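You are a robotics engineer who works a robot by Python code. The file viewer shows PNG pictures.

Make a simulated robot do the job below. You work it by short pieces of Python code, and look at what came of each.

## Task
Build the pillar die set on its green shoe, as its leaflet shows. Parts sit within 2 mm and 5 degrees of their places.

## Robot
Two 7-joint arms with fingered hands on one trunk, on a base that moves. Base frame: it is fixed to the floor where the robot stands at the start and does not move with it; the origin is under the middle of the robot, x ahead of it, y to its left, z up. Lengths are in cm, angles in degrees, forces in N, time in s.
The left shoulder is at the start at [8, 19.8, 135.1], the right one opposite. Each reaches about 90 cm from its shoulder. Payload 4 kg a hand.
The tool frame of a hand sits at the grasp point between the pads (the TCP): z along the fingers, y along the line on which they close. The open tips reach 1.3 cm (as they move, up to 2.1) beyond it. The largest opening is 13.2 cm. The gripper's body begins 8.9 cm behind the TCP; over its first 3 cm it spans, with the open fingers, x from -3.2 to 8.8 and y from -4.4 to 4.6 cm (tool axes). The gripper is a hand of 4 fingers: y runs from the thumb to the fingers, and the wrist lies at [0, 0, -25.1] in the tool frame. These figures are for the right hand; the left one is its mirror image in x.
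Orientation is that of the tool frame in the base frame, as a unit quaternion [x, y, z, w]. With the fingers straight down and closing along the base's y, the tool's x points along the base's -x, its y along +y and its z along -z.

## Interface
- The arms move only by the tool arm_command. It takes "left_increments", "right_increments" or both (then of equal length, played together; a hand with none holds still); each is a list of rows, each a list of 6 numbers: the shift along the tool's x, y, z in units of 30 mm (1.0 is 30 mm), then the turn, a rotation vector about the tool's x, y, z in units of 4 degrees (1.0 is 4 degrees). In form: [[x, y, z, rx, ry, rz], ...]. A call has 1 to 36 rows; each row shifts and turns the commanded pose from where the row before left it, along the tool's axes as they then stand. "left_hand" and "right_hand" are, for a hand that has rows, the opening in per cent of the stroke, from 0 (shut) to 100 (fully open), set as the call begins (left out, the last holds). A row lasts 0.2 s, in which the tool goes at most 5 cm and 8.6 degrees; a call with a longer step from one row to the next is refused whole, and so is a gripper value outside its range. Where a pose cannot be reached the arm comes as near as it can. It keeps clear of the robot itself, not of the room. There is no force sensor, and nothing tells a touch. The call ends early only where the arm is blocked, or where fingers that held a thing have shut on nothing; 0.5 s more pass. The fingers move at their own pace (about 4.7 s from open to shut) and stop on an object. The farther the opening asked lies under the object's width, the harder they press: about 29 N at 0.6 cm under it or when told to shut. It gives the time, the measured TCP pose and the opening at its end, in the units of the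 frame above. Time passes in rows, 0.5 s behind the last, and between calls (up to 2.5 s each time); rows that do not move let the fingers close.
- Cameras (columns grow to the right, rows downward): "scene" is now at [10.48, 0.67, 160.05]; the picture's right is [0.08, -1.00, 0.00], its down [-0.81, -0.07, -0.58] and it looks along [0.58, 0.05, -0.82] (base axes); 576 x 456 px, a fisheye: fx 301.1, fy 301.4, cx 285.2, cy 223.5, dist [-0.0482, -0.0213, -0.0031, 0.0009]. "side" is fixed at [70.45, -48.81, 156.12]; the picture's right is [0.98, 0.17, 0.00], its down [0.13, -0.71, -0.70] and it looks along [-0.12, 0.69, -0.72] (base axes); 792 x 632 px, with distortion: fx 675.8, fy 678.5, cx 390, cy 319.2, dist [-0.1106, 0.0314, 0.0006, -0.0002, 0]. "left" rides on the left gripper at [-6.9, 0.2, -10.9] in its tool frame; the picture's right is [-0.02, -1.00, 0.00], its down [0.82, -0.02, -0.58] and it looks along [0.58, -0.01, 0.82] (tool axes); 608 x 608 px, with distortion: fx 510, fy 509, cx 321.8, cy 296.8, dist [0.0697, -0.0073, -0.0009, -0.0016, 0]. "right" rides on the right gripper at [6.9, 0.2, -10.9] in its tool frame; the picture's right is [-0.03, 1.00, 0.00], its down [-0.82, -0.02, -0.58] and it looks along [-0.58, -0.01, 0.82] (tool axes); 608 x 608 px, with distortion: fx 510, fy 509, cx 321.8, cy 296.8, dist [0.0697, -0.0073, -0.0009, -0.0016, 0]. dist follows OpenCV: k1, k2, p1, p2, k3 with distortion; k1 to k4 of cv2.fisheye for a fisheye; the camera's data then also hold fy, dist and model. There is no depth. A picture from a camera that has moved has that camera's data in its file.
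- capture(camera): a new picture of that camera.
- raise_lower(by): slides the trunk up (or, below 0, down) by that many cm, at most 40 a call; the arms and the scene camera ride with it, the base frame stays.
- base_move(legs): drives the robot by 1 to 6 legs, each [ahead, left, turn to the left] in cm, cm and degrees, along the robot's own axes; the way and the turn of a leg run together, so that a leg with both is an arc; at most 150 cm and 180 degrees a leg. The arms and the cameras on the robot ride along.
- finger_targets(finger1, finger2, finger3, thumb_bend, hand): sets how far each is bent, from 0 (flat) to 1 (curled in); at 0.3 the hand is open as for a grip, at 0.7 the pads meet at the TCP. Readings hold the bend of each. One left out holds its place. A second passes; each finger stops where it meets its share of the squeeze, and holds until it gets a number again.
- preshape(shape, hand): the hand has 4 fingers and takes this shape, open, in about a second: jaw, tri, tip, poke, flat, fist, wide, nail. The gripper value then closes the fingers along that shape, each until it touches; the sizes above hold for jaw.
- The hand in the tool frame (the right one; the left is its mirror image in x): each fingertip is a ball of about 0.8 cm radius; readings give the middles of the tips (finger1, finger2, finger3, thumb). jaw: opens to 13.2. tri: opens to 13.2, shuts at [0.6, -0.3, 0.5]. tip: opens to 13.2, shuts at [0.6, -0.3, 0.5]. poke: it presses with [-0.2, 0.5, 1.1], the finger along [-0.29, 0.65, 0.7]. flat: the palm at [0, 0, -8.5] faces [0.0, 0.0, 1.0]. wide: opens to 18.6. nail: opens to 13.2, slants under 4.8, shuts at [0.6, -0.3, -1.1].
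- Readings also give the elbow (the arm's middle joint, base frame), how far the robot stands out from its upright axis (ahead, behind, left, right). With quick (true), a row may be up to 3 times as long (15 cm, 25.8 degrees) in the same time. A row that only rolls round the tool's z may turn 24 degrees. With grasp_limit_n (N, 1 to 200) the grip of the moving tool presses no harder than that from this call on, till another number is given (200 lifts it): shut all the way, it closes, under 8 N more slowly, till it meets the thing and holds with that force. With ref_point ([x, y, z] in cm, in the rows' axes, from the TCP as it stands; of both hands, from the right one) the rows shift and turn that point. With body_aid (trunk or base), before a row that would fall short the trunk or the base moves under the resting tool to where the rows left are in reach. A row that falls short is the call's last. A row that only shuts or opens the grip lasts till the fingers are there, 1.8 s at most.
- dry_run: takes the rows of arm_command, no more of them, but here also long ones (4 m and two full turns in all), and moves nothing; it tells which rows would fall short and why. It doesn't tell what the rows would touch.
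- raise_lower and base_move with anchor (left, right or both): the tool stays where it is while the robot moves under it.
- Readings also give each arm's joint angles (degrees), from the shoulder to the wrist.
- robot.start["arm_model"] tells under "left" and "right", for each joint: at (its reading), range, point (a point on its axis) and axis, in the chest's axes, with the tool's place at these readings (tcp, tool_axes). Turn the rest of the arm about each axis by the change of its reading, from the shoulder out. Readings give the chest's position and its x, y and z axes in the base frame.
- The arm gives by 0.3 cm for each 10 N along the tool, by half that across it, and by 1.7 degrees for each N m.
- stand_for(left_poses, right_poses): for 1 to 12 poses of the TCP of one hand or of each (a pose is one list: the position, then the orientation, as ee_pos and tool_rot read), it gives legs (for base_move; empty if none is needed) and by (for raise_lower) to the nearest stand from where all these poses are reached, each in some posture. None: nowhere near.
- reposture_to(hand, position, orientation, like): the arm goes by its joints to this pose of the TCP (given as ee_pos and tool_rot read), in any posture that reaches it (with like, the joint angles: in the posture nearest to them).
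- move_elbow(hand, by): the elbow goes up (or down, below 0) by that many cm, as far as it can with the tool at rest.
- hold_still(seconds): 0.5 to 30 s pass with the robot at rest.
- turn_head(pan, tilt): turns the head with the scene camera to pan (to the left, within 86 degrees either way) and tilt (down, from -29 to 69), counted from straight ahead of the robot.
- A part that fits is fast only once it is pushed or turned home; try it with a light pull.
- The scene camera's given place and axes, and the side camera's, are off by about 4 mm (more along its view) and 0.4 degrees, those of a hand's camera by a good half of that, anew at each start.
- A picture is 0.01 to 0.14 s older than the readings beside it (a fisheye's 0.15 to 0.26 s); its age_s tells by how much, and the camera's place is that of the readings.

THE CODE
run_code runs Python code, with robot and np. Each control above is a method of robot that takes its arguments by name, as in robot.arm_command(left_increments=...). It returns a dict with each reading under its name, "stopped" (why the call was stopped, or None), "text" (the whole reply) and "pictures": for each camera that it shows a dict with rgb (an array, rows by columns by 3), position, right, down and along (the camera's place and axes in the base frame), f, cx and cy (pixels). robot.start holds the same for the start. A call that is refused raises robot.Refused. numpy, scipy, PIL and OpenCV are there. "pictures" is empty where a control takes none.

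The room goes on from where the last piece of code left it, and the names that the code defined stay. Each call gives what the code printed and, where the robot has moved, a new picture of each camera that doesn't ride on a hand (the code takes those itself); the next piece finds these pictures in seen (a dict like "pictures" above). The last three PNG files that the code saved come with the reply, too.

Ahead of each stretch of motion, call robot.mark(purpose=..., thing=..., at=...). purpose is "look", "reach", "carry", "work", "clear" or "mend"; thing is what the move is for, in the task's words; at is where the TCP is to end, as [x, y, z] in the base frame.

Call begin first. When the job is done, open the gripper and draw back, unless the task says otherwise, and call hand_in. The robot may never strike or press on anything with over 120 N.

Request:
begin()

```text
The code runs in /workdir/runs/start0.
time_s: 0.0
left_ee_pos: [43.05, 30.9, 100.69]
left_tool_rot: [0.0, 1.0, 0.002, -0.001]
left_finger_gap: 13.2
left_shape: jaw
left_bend: [0.3, 0.3, 0.3, 0.3]
left_fingertips: [[-1.73, 7.39, 0.44], [1.76, 7.38, 0.53], [1.82, -7.42, 0.56], [-1.78, -7.44, 0.48]]
left_joint angles: [17.8, -32.9, 95.1, 52.8, 64.6, -153.4, 136.9]
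left_elbow: [15.24, 21.84, 116.18]
right_ee_pos: [31.45, -4.95, 100.73]
right_tool_rot: [0.0, 1.0, 0.0, 0.0]
right_finger_gap: 13.2
right_shape: jaw
right_bend: [0.3, 0.3, 0.3, 0.3]
right_fingertips: [[1.78, 7.36, 0.46], [-1.79, 7.41, 0.4], [-1.76, -7.38, 0.48], [1.77, -7.43, 0.54]]
right_joint angles: [-32.3, -57.0, 94.3, 80.7, 105.8, 163.9, 48.2]
right_elbow: [7.31, -20.43, 114.53]
trunk travel left (down, up): [-76.0, 8.0]
robot x, y, heading: [-0.1, -0.06, 0.4]
stands out: [52.4, 27.5, 39.3, 35.2]
chest position: [0.16, -0.06, 135.1]
chest axes: [[1.0, 0.0, -0.0011], [0.0, 1.0, -0.0004], [0.0011, 0.0004, 1.0]]
head pan, tilt: [4.8, 54.6]
at 0 s; pictures: scene, side
```

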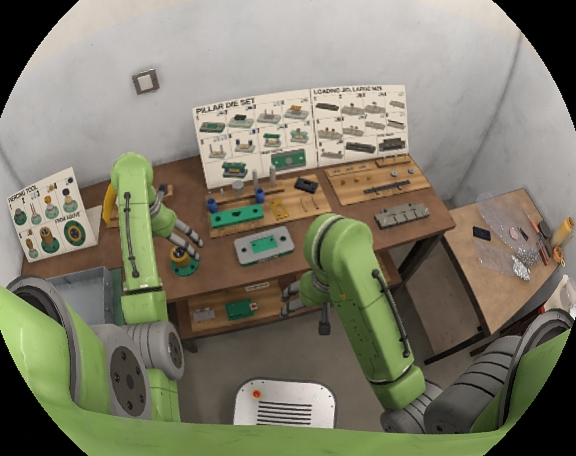

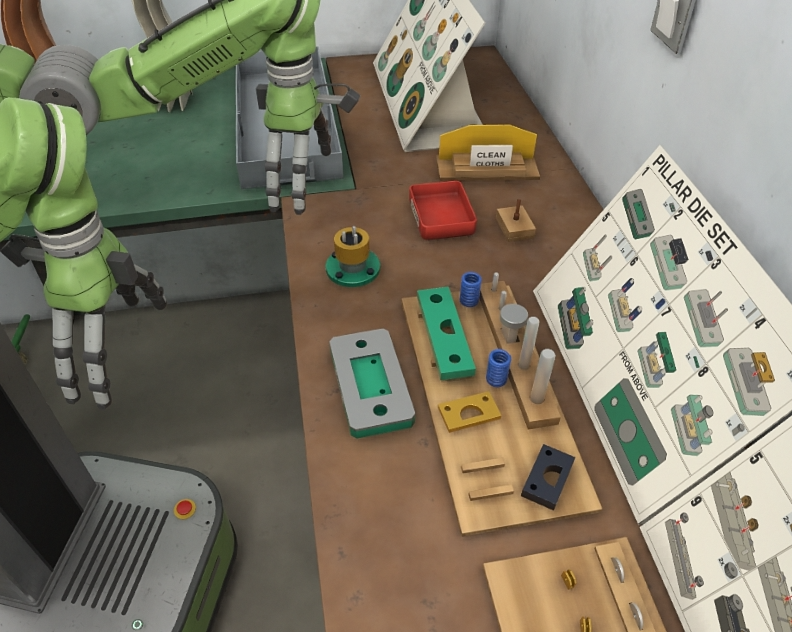

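```python
import cv2, os
from PIL import Image
print(os.getcwd())
print(robot.start.keys())
for k,v in robot.start.items():
    if k not in('pictures','text'): print(k,v)
P=robot.start['pictures']
for c in P:
    print(c,{k:v for k,v in P[c].items() if k!='rgb'})
def crop(im,x0,y0,x1,y1,s,name):
    a=Image.fromarray(np.asarray(im)[y0:y1,x0:x1]).resize((int((x1-x0)*s),int((y1-y0)*s)),Image.LANCZOS); a.save(name); return a
crop(P['side']['rgb'],520,130,792,530,3.5,'a.png')
crop(P['side']['rgb'],310,250,620,550,4,'b.png')
crop(P['scene']['rgb'],180,80,350,280,6,'c.png')
```

```text
/workdir/runs/start0
dict_keys(['stopped', 'text', 'time_s', 'left_ee_pos', 'left_tool_rot', 'left_finger_gap', 'left_shape', 'left_bend', 'left_fingertips', 'left_joint angles', 'left_elbow', 'right_ee_pos', 'right_tool_rot', 'right_finger_gap', 'right_shape', 'right_bend', 'right_fingertips', 'right_joint angles', 'right_elbow', 'trunk travel left (down, up)', 'robot x, y, heading', 'stands out', 'chest position', 'chest axes', 'head pan, tilt', 'pictures', 'arm_model'])
stopped None
time_s 0.0
left_ee_pos [43.05, 30.9, 100.69]
left_tool_rot [0.0, 1.0, 0.002, -0.001]
left_finger_gap 13.2
left_shape jaw
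left_bend [0.3, 0.3, 0.3, 0.3]
left_fingertips [[-1.73, 7.39, 0.44], [1.76, 7.38, 0.53], [1.82, -7.42, 0.56], [-1.78, -7.44, 0.48]]
left_joint angles [17.8, -32.9, 95.1, 52.8, 64.6, -153.4, 136.9]
left_elbow [15.24, 21.84, 116.18]
right_ee_pos [31.45, -4.95, 100.73]
right_tool_rot [0.0, 1.0, 0.0, 0.0]
right_finger_gap 13.2
right_shape jaw
right_bend [0.3, 0.3, 0.3, 0.3]
right_fingertips [[1.78, 7.36, 0.46], [-1.79, 7.41, 0.4], [-1.76, -7.38, 0.48], [1.77, -7.43, 0.54]]
right_joint angles [-32.3, -57.0, 94.3, 80.7, 105.8, 163.9, 48.2]
right_elbow [7.31, -20.43, 114.53]
trunk travel left (down, up) [-76.0, 8.0]
robot x, y, heading [-0.1, -0.06, 0.4]
stands out [52.4, 27.5, 39.3, 35.2]
chest position [0.16, -0.06, 135.1]
chest axes [[1.0, 0.0, -0.0011], [0.0, 1.0, -0.0004], [0.0011, 0.0004, 1.0]]
head pan, tilt [4.8, 54.6]
arm_model {'left': {'at': [17.78, -32.93, 95.11, 52.77, 64.65, -153.42, 136.87], 'range': [[-107.0, 107.0], [-66.0, 124.0], [-26.0, 95.0], [2.0, 147.0], [-164.0, 164.0], [-164.0, 164.0], [-172.0, 172.0]], 'point': [[7.84, 19.7, 10.04], [7.85, 19.7, 0.03], [-0.83, 16.92, -14.08], [14.92, 21.97, -18.71], [24.8, 25.14, -17.84], [42.7, 30.88, -9.07], [42.72, 30.89, -16.07]], 'axis': [[-0.0011, -0.0004, 1.0], [0.3054, -0.9522, 0.0], [0.3054, -0.9522, 0.0], [0.3054, -0.9522, 0.0], [-0.8629, -0.2767, -0.4229], [-0.6335, -0.5926, 0.4976], [-0.0022, -0.002, 1.0]], 'slides': [False, False, False, False, False, False, False], 'tcp': [42.76, 30.93, -34.2], 'tool_axes': [[-1.0, 0.0007, -0.0022], [0.0007, 1.0, 0.002], [0.0022, 0.002, -1.0]]}, 'right': {'at': [-32.33, -56.97, 94.34, 80.69, 105.83, 163.87, 48.17], 'range': [[-107.0, 107.0], [-66.0, 124.0], [-26.0, 95.0], [2.0, 147.0], [-164.0, 164.0], [-164.0, 164.0], [-172.0, 172.0]], 'point': [[7.84, -19.81, 10.02], [7.85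, -19.81, 0.01], [-4.03, -27.33, -9.16], [7.01, -20.34, -20.3], [15.72, -14.83, -18.87], [31.18, -5.04, -9.09], [31.19, -5.04, -16.09]], 'axis': [[0.0011, 0.0004, -1.0], [0.5349, -0.8449, 0.0003], [0.5349, -0.8449, 0.0003], [0.5349, -0.8449, 0.0003], [0.7451, 0.4718, 0.4715], [0.5783, 0.6455, -0.4989], [0.0013, 0.0008, -1.0]], 'slides': [False, False, False, False, False, False, False], 'tcp': [31.21, -5.02, -34.23], 'tool_axes': [[-1.0, 0.0001, -0.0013], [0.0001, 1.0, 0.0008], [0.0013, 0.0008, -1.0]]}}
scene {'position': array([ 10.48,   0.67, 160.05]), 'right': array([ 8.340e-02, -9.965e-01,  3.000e-04]), 'down': array([-0.813 , -0.0682, -0.5783]), 'along': array([ 0.5763,  0.048 , -0.8158]), 'f': 301.1, 'cx': 285.2, 'cy': 223.5, 'fy': 301.4, 'dist': array([-0.0482, -0.0213, -0.0031,  0.0009]), 'model': 'fisheye', 'age_s': 0.214}
right {'position': array([ 24.54,  -4.78, 111.71]), 'right': array([ 2.610e-02,  9.997e-01, -2.000e-04]), 'down': array([ 0.8167, -0.0212,  0.5768]), 'along': array([ 0.5765, -0.0152, -0.8169]), 'f': 510.0, 'cx': 321.8, 'cy': 296.8, 'fy': 509.0, 'dist': array([ 0.0697, -0.0073, -0.0009, -0.0016,  0.    ]), 'model': 'radial', 'age_s': 0.031}
left {'position': array([ 49.86,  31.16, 111.57]), 'right': array([ 2.310e-02, -9.997e-01, -6.000e-04]), 'down': array([-0.8153, -0.0192,  0.5786]), 'along': array([-0.5786, -0.0128, -0.8156]), 'f': 510.0, 'cx': 321.8, 'cy': 296.8, 'fy': 509.0, 'dist': array([ 0.0697, -0.0073, -0.0009, -0.0016,  0.    ]), 'model': 'radial', 'age_s': 0.019}
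side {'position': array([ 70.45, -48.81, 156.12]), 'right': array([0.9846, 0.1748, 0.    ]), 'down': array([ 0.1252, -0.7053, -0.6977]), 'along': array([-0.122 ,  0.687 , -0.7163]), 'f': 675.8, 'cx': 390.0, 'cy': 319.2, 'fy': 678.5, 'dist': array([-0.1106,  0.0314,  0.0006, -0.0002,  0.    ]), 'model': 'radial', 'age_s': 0.052}
at 0 s; pictures: a.png, b.png, c.png
```

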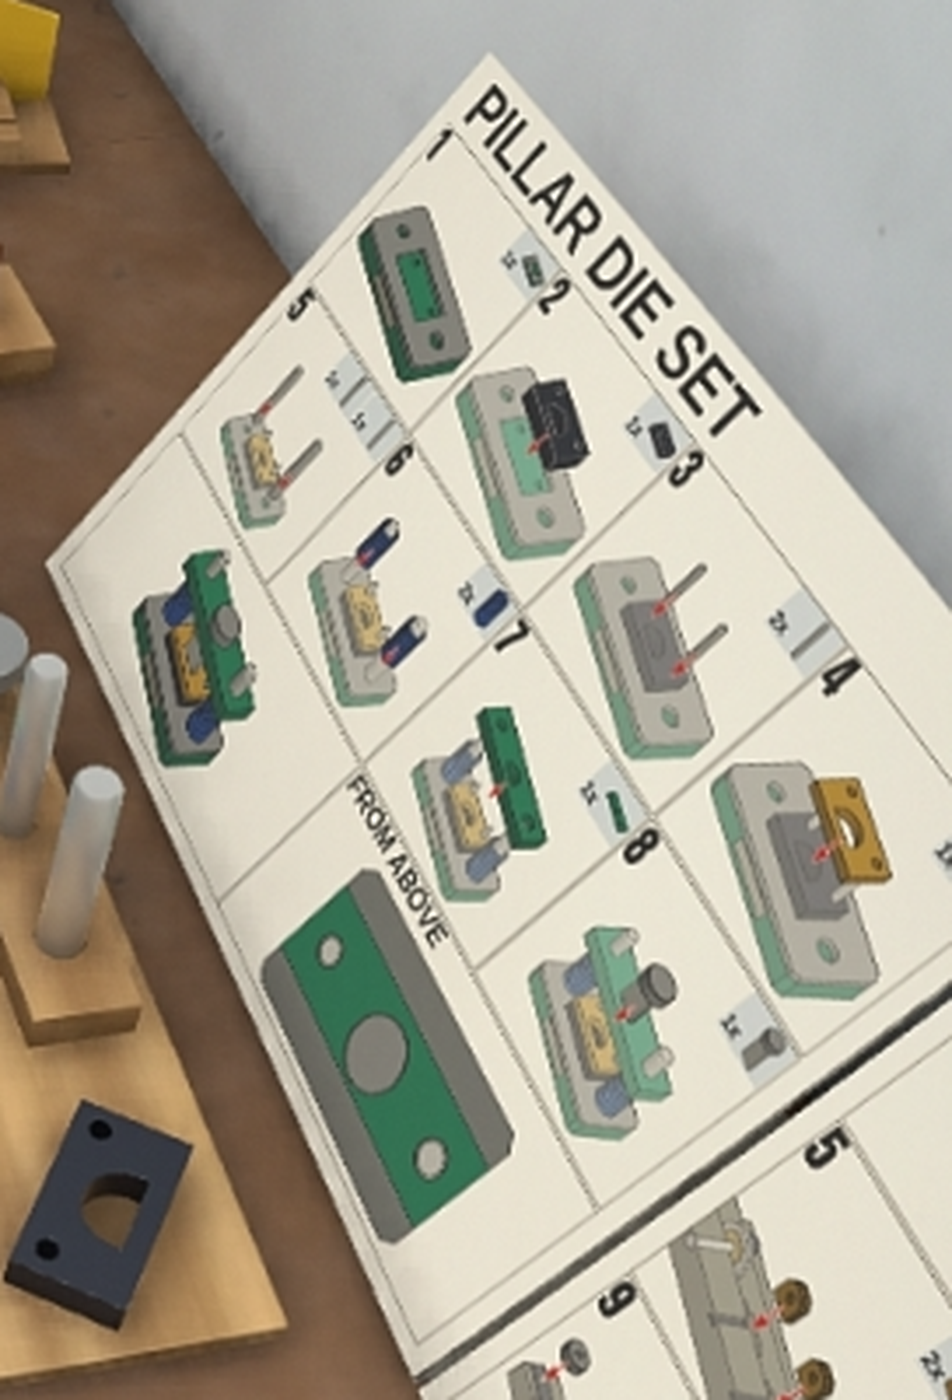

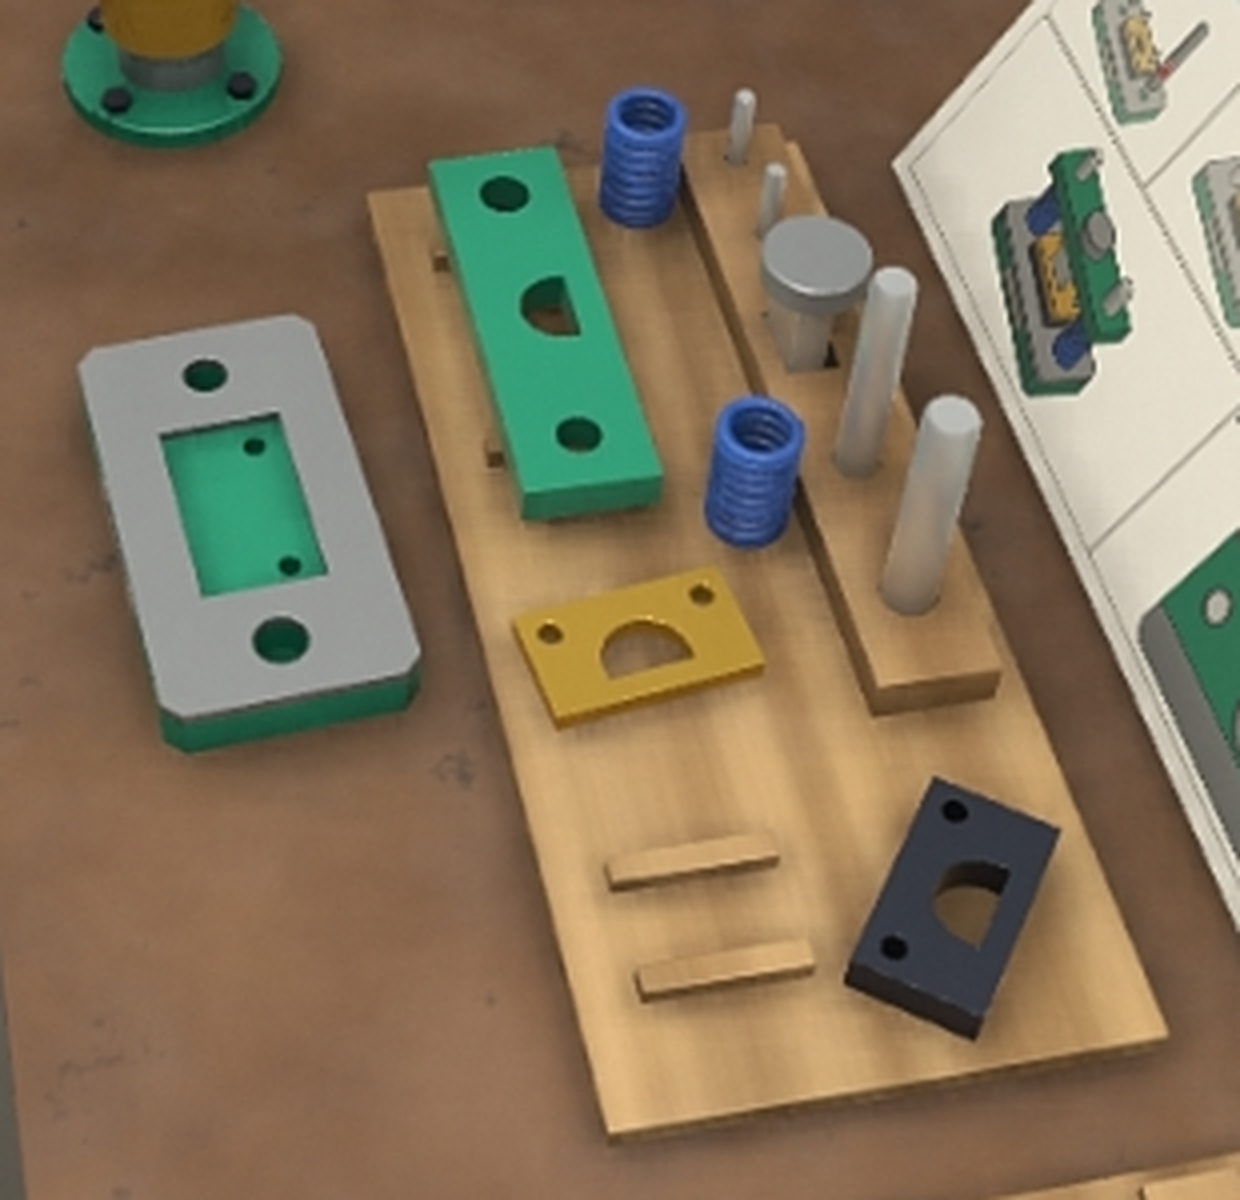

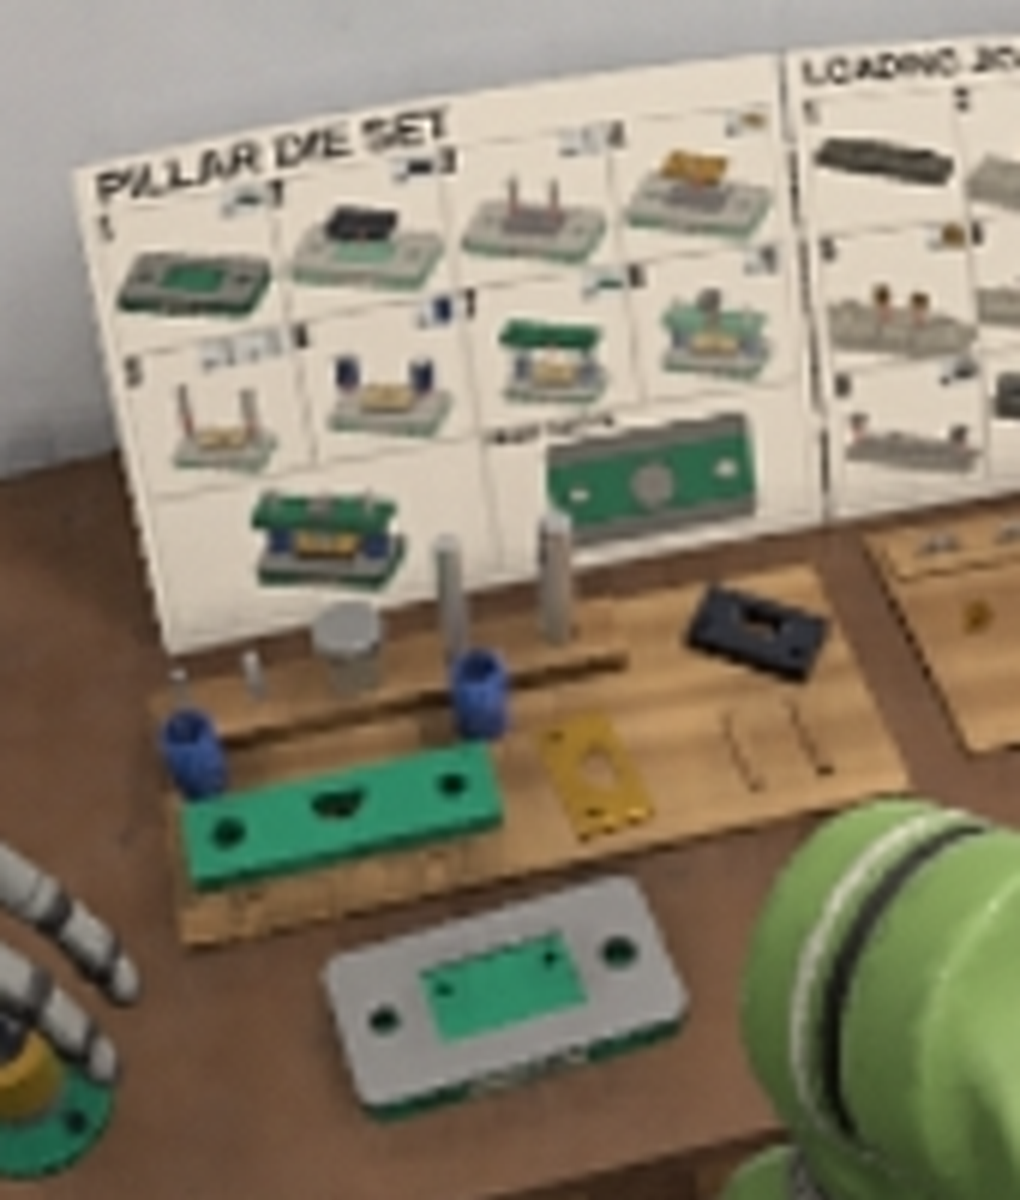

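```python
from scipy.spatial.transform import Rotation as Rot
from scipy.optimize import least_squares
np.set_printoptions(precision=2,suppress=True,linewidth=150)
def K(c): return np.array([[c['f'],0,c['cx']],[0,c.get('fy',c['f']),c['cy']],[0,0,1.]])
def Rc(c): return np.array([c['right'],c['down'],c['along']],float)
def ray(c,uv):
    uv=np.array(uv,float).reshape(-1,1,2)
    if c['model']=='fisheye': n=cv2.fisheye.undistortPoints(uv,K(c),np.array(c['dist'],float))
    else: n=cv2.undistortPointsIter(uv,K(c),np.array(c['dist'],float),None,None,(3,50,1e-9))
    n=n.reshape(-1,2); d=np.c_[n,np.ones(len(n))]@Rc(c)
    return d/np.linalg.norm(d,axis=1,keepdims=True)
def proj(c,X):
    X=np.array(X,float).reshape(-1,3); q=(X-c['position'])@Rc(c).T
    if c['model']=='fisheye': p,_=cv2.fisheye.projectPoints(q.reshape(-1,1,3),np.zeros(3),np.zeros(3),K(c),np.array(c['dist'],float))
    else: p,_=cv2.projectPoints(q.reshape(-1,1,3),np.zeros(3),np.zeros(3),K(c),np.array(c['dist'],float))
    return p.reshape(-1,2)
def onz(c,uv,z):
    d=ray(c,uv); t=(z-c['position'][2])/d[:,2]; return c['position']+d*t[:,None]
def tri(obs):
    A=np.zeros((3,3));b=np.zeros(3)
    for c,uv in obs:
        d=ray(c,uv)[0];M=np.eye(3)-np.outer(d,d);A+=M;b+=M@c['position']
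    X=np.linalg.solve(A,b)
    return X,[np.round(proj(c,X)[0]-np.array(uv),1) for c,uv in obs]
def cap(cam,n=1):
    ims=[]
    for i in range(n):
        r=robot.capture(camera=cam); c=r['pictures'][cam]; ims.append(c['rgb'].astype(float))
    c=dict(c); c['rgb']=np.clip(np.mean(ims,0)+.5,0,255).astype(np.uint8); c['all']=ims
    return c
S0=cap('side',8); C0=cap('scene',8)
print(np.std(S0['all'],0).mean(), np.std(C0['all'],0).mean())
def sb(x,y): return (310+x/4-.5+.125,250+y/4-.5+.125)
def sc(x,y): return (180+x/6-.5+.08,80+y/6-.5+.08)
pts={'shoeL':((205,374),(384,1019)),'shoeR':((281,640),(619,951)),'dL':((254,446),(444,989)),'dR':((290,565),(549,958)),
'topL':((504,193),(229,832)),'topR':((579,435),(451,785)),'punch':((817,252),(348,625)),'pilA':((894,280),(447,543)),'pilB':((951,412),(554,520)),
'sprL':((645,113),(189,730)),'sprR':((760,427),(480,667)),'dow1':((744,95),(178,675)),'dow2':((775,170),(251,657)),
'tray_FR':((610,1134),(910,786)),'tray_BR':((1168,1032),(812,566)),'tray_FL':((368,194),(186,944)),
'die_h':((894,947),(794,652)),'str_h':((550,633),(594,815)),'str_h2':((702,594),(556,738))}
for k,(a,b) in pts.items(): print(k,*tri([(S0,sb(*a)),(C0,sc(*b))]))
R0=cap('right');L0=cap('left')
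Image.fromarray(np.hstack([L0['rgb'],R0['rgb']])).save('a.png')
crop(S0['rgb'],310,250,620,550,4,'b.png')
print(robot.capture(camera='side')['text'])
```

```text
0.7271193928823821 0.6698186946431308
shoeL [54.63 16.74 82.26] [array([ 1.2, -1.4]), array([0.6, 0.7])]
shoeR [59.65  5.33 82.28] [array([ 1.5, -1.6]), array([0.6, 0.7])]
dL [56.98 14.06 81.73] [array([ 1.2, -1.3]), array([0.5, 0.7])]
dR [59.27  8.92 81.76] [array([ 1.3, -1.4]), array([0.6, 0.7])]
topL [64.38 26.68 83.73] [array([ 1.1, -1.4]), array([0.5, 0.7])]
topR [68.62 15.18 83.47] [array([ 1.4, -1.7]), array([0.6, 0.8])]
punch [76.22 21.82 87.46] [array([ 1.3, -1.7]), array([0.5, 0.7])]
pilA [78.45 16.25 92.01] [array([ 1.2, -1.6]), array([0.4, 0.7])]
pilB [80.45 10.65 92.11] [array([ 1.6, -2.1]), array([0.5, 0.8])]
sprL [69.38 29.7  86.  ] [array([ 1. , -1.4]), array([0.4, 0.7])]
sprR [74.81 14.29 86.14] [array([ 1.4, -1.7]), array([0.5, 0.7])]
dow1 [73.09 31.23 86.18] [array([ 1. , -1.4]), array([0.4, 0.7])]
dow2 [74.56 27.22 86.23] [array([ 1.3, -1.8]), array([0.5, 0.8])]
tray_FR [72.64 -9.9  80.87] [array([ 2.3, -2.5]), array([0.8, 0.9])]
tray_BR [89.34 -3.92 81.03] [array([ 1.4, -1.6]), array([0.4, 0.5])]
tray_FL [58.8  28.39 81.1 ] [array([ 1. , -1.3]), array([0.5, 0.7])]
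die_h [80.64 -3.02 82.44] [array([ 2.1, -2.4]), array([0.7, 0.9])]
str_h [68.55  7.51 81.81] [array([ 1.2, -1.4]), array([0.5, 0.6])]
str_h2 [73.58 10.09 81.89] [array([ 1.5, -1.8]), array([0.6, 0.8])]
taken
at 0 s; pictures: a.png, b.png
```

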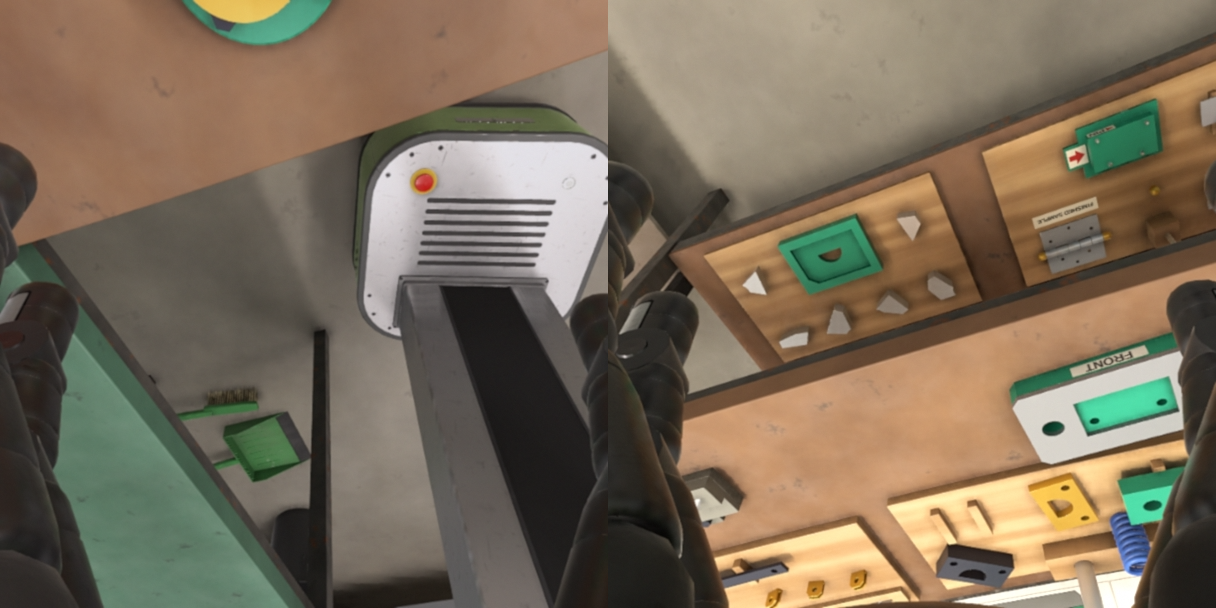

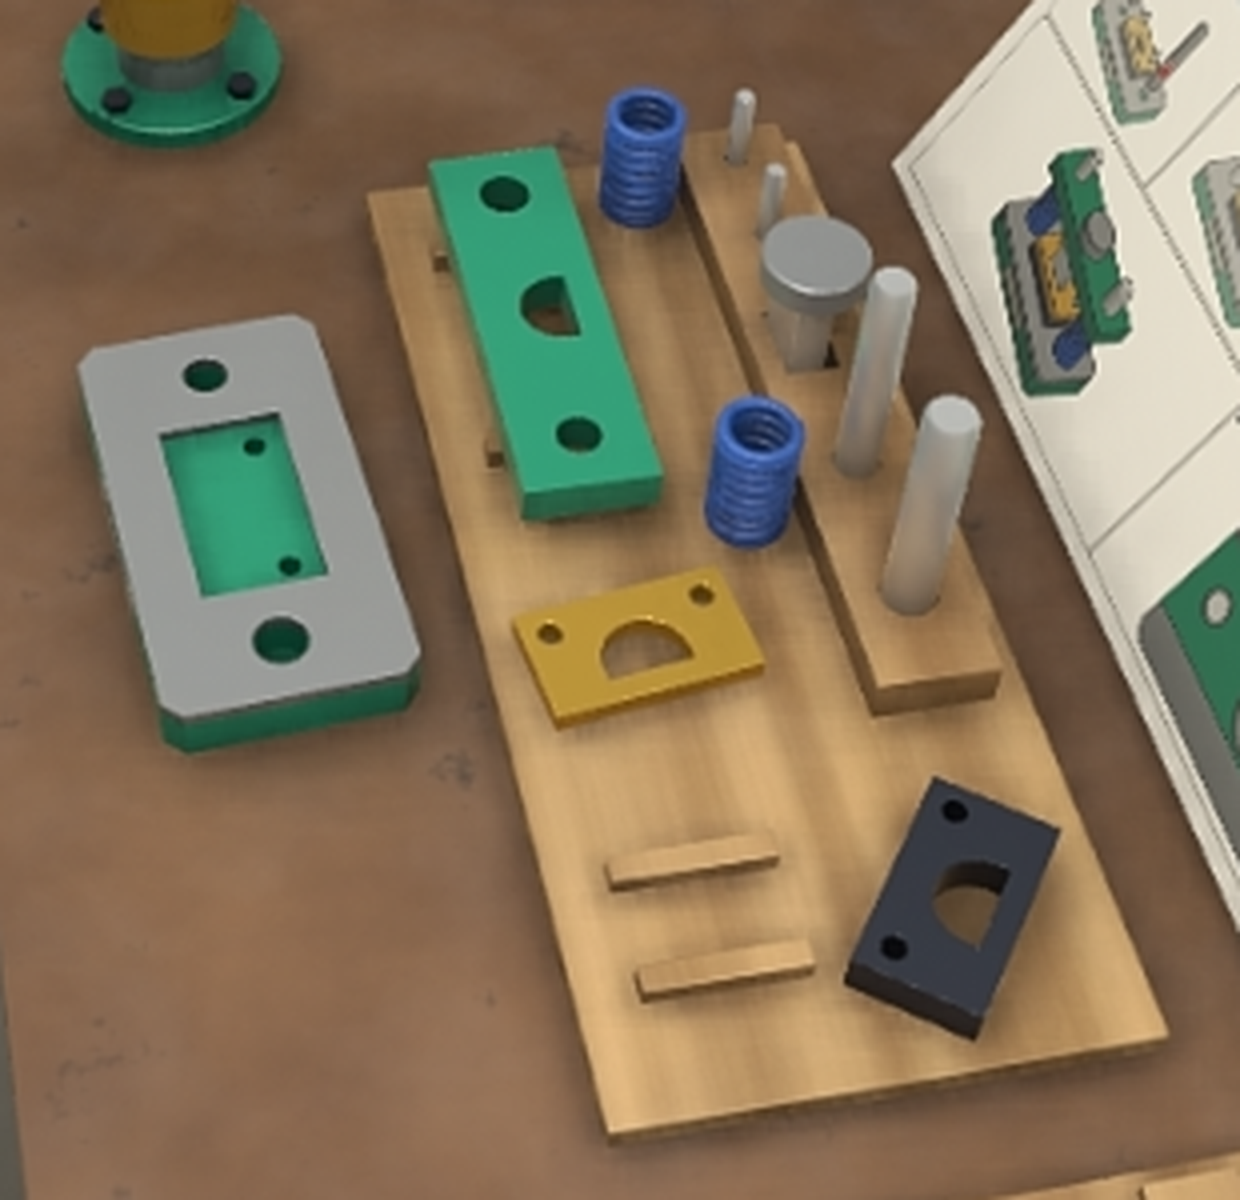

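```python
def sa(x,y): return (520+x/3.5-.36,130+y/3.5-.36)
TL=tri([(S0,sa(490,53)),(C0,sc(73,166))]);BL=tri([(S0,sa(46,566)),(C0,sc(168,660))]);BR=tri([(S0,sa(417,1372)),(C0,sc(824,525))])
print(TL,BL,BR)
TLp,BLp,BRp=TL[0],BL[0],BR[0]
def rect(c,O,U,V,w,h):
    g=np.stack(np.meshgrid(np.arange(w),np.arange(h)),-1).reshape(-1,2)
    X=O+g[:,:1]*U+g[:,1:]*V
    p=proj(c,X).astype(np.float32).reshape(h,w,2)
    return cv2.remap(c['rgb'],p[...,0],p[...,1],cv2.INTER_LANCZOS4)
W=1500;H=int(W*np.linalg.norm(TLp-BLp)/np.linalg.norm(BRp-BLp))
Image.fromarray(rect(S0,TLp,(BRp-BLp)/W,(BLp-TLp)/H,W,H)).save('a.png')
# top view
def top(c,cx,cy,z,half,s=None,ang=0,px=1000):
    st=2*half/px; a=np.radians(ang); f=np.array([np.cos(a),np.sin(a),0]); l=np.array([-np.sin(a),np.cos(a),0])
    O=np.array([cx,cy,z])+half*f+half*l
    return rect(c,O,-l*st,-f*st,px,px)
Image.fromarray(np.hstack([top(S0,55,10,80.3,60,px=800),top(C0,55,10,80.3,60,px=800)])).save('b.png')
crop(R0['rgb'][::-1,::-1],0,0,340,300,4,'c.png')
print(onz(S0,[(283,200),(325,630)],80.3))
```

```text
(array([ 93.77,  39.66, 106.7 ]), [array([ 1.5, -2.6]), array([0.5, 1. ])]) (array([79.63, 34.83, 79.99]), [array([ 0.7, -0.9]), array([0.3, 0.4])]) (array([94.14, -4.65, 80.09]), [array([ 1.1, -1.3]), array([0.3, 0.4])])
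[[ 31.96  51.43  80.3 ]
 [ 58.81 -24.16  80.3 ]]
at 0 s; pictures: a.png, b.png, c.png
```

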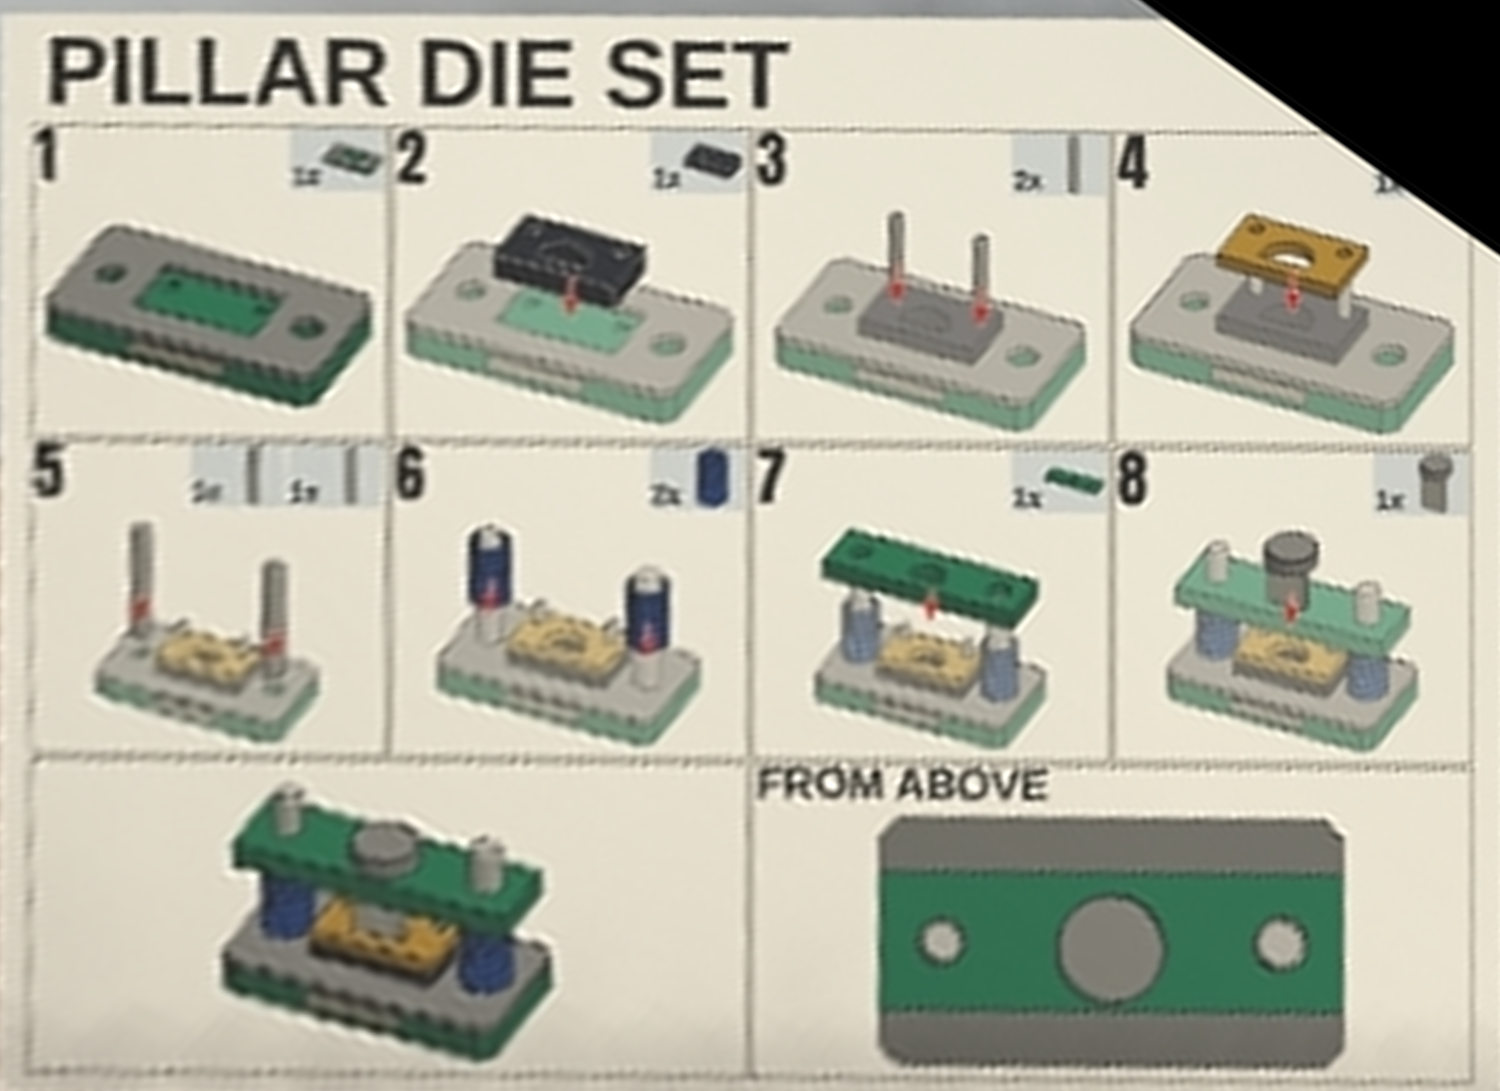

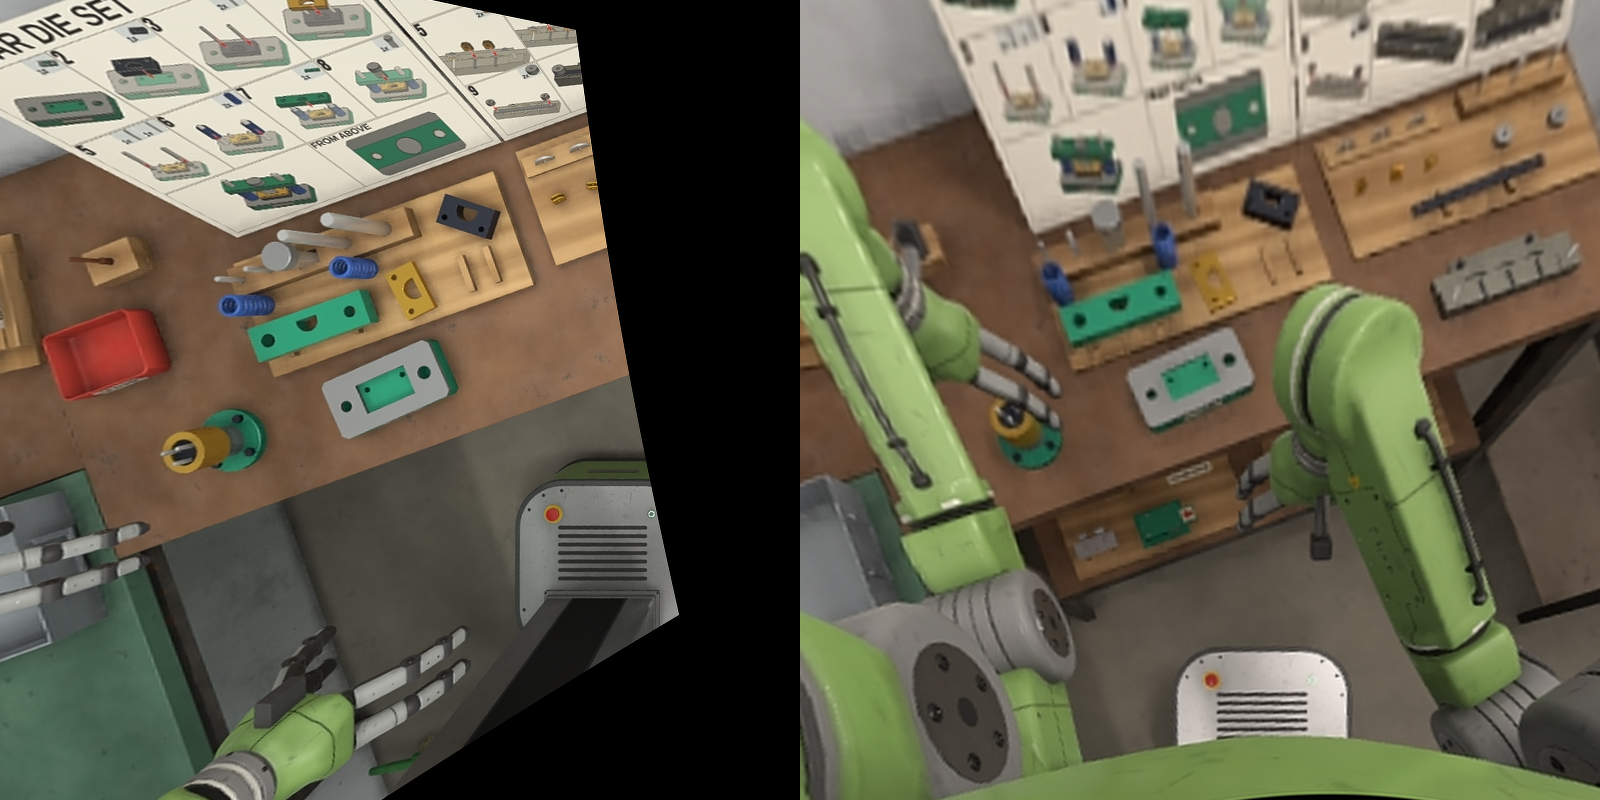

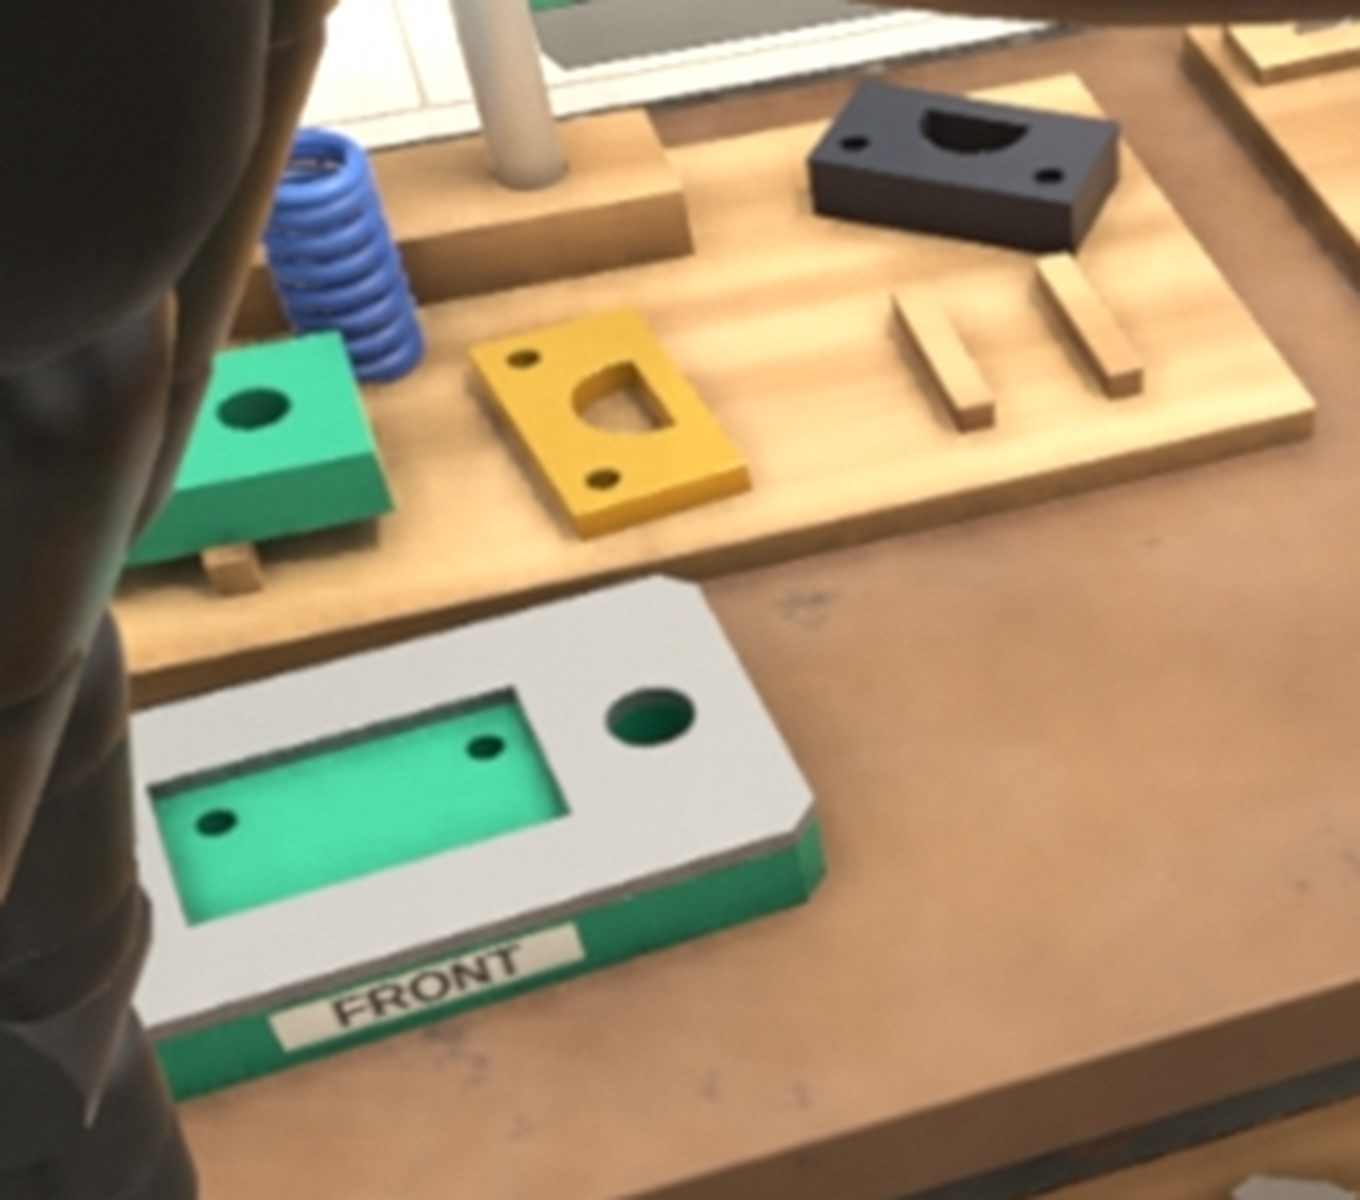

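```python
crop(C0['rgb'],140,240,420,440,4.5,'a.png')
crop(S0['rgb'],0,400,300,632,3.5,'b.png')
print('estop',tri([(S0,(184,508)),(C0,(256.5,394)),(L0,(424,182))]))
print('green btn',tri([(S0,(137,624)),(C0,(312,393)),(L0,(568,183))]))
zb=tri([(S0,(137,624)),(C0,(312,393)),(L0,(568,183))])[0][2]
print(onz(L0,[(500,130),(420,133),(375,160),(360,210),(360,300)],zb))
print(onz(L0,[(500,103)],5),onz(L0,[(500,103)],15),onz(S0,[(236,540)],5),onz(S0,[(236,540)],15))
AM=robot.start['arm_model']
def fk(h,q):
    m=AM[h];R=np.eye(3);t=np.zeros(3);pts=[]
    for i in range(7):
        p=np.array(m['point'][i]);a=np.array(m['axis'][i]);a=a/np.linalg.norm(a)
        pts.append(R@p+t)
        Ri=Rot.from_rotvec(a*np.radians(q[i]-m['at'][i])).as_matrix()
        t=t+R@(p-Ri@p);R=R@Ri
    return R@np.array(m['tcp'])+t,R@np.array(m['tool_axes']).T,pts
for q in ([0,0,0,2,0,0,0],[0,90,0,2,0,0,0],[0,60,0,20,90,100,0]): print(fk('right',q))
```

```text
estop (array([14.66, 12.82, 26.46]), [array([-0.4, -1. ]), array([ 1.2, -0.1]), array([-2.1, -0.1])])
green btn (array([ 15.96, -11.61,  27.87]), [array([ 4.9, -6.7]), array([3. , 2.3]), array([ 0.2, -3.3])])
[[ 24.19   1.84  27.87]
 [ 23.55  14.62  27.87]
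 [ 18.94  21.54  27.87]
 [  9.73  23.44  27.87]
 [-10.13  22.11  27.87]]
[[22.44 -4.92  5.  ]] [[25.01 -1.53 15.  ]] [[21.19 17.11  5.  ]] [[24.45 12.75 15.  ]]
(array([  9.91, -19.77, -89.31]), array([[-0.  ,  1.  ,  0.04],
       [ 1.  ,  0.  ,  0.  ],
       [ 0.  ,  0.04, -1.  ]]), [array([  7.84, -19.81,  10.02]), array([  7.85, -19.81,   0.01]), array([  7.87, -19.8 , -16.78]), array([ 11.49, -19.79, -33.56]), array([  8.25, -19.79, -43.45]), array([  9.  , -19.79, -64.18]), array([  9.25, -19.78, -71.18])])
(array([ 97.16, -19.79,   2.07]), array([[-0.  , -0.04,  1.  ],
       [ 1.  , -0.  ,  0.  ],
       [ 0.  ,  1.  ,  0.04]]), [array([  7.84, -19.81,  10.02]), array([  7.85, -19.81,   0.01]), array([ 24.63, -19.8 ,   0.03]), array([ 41.42, -19.8 ,   3.66]), array([ 51.31, -19.8 ,   0.41]), array([ 72.04, -19.8 ,   1.16]), array([ 79.04, -19.8 ,   1.41])])
(array([ 68.94, -41.23, -35.54]), array([[-0.38, -0.92,  0.03],
       [-0.49,  0.17, -0.85],
       [ 0.78, -0.34, -0.52]]), [array([  7.84, -19.81,  10.02]), array([  7.85, -19.81,   0.01]), array([ 22.4 , -19.8 ,  -8.36]), array([ 38.74, -19.79, -13.62]), array([ 47.74, -19.79, -18.85]), array([ 68.18, -19.79, -22.43]), array([ 68.39, -25.76, -26.08])])
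at 0 s; pictures: a.png, b.png
```

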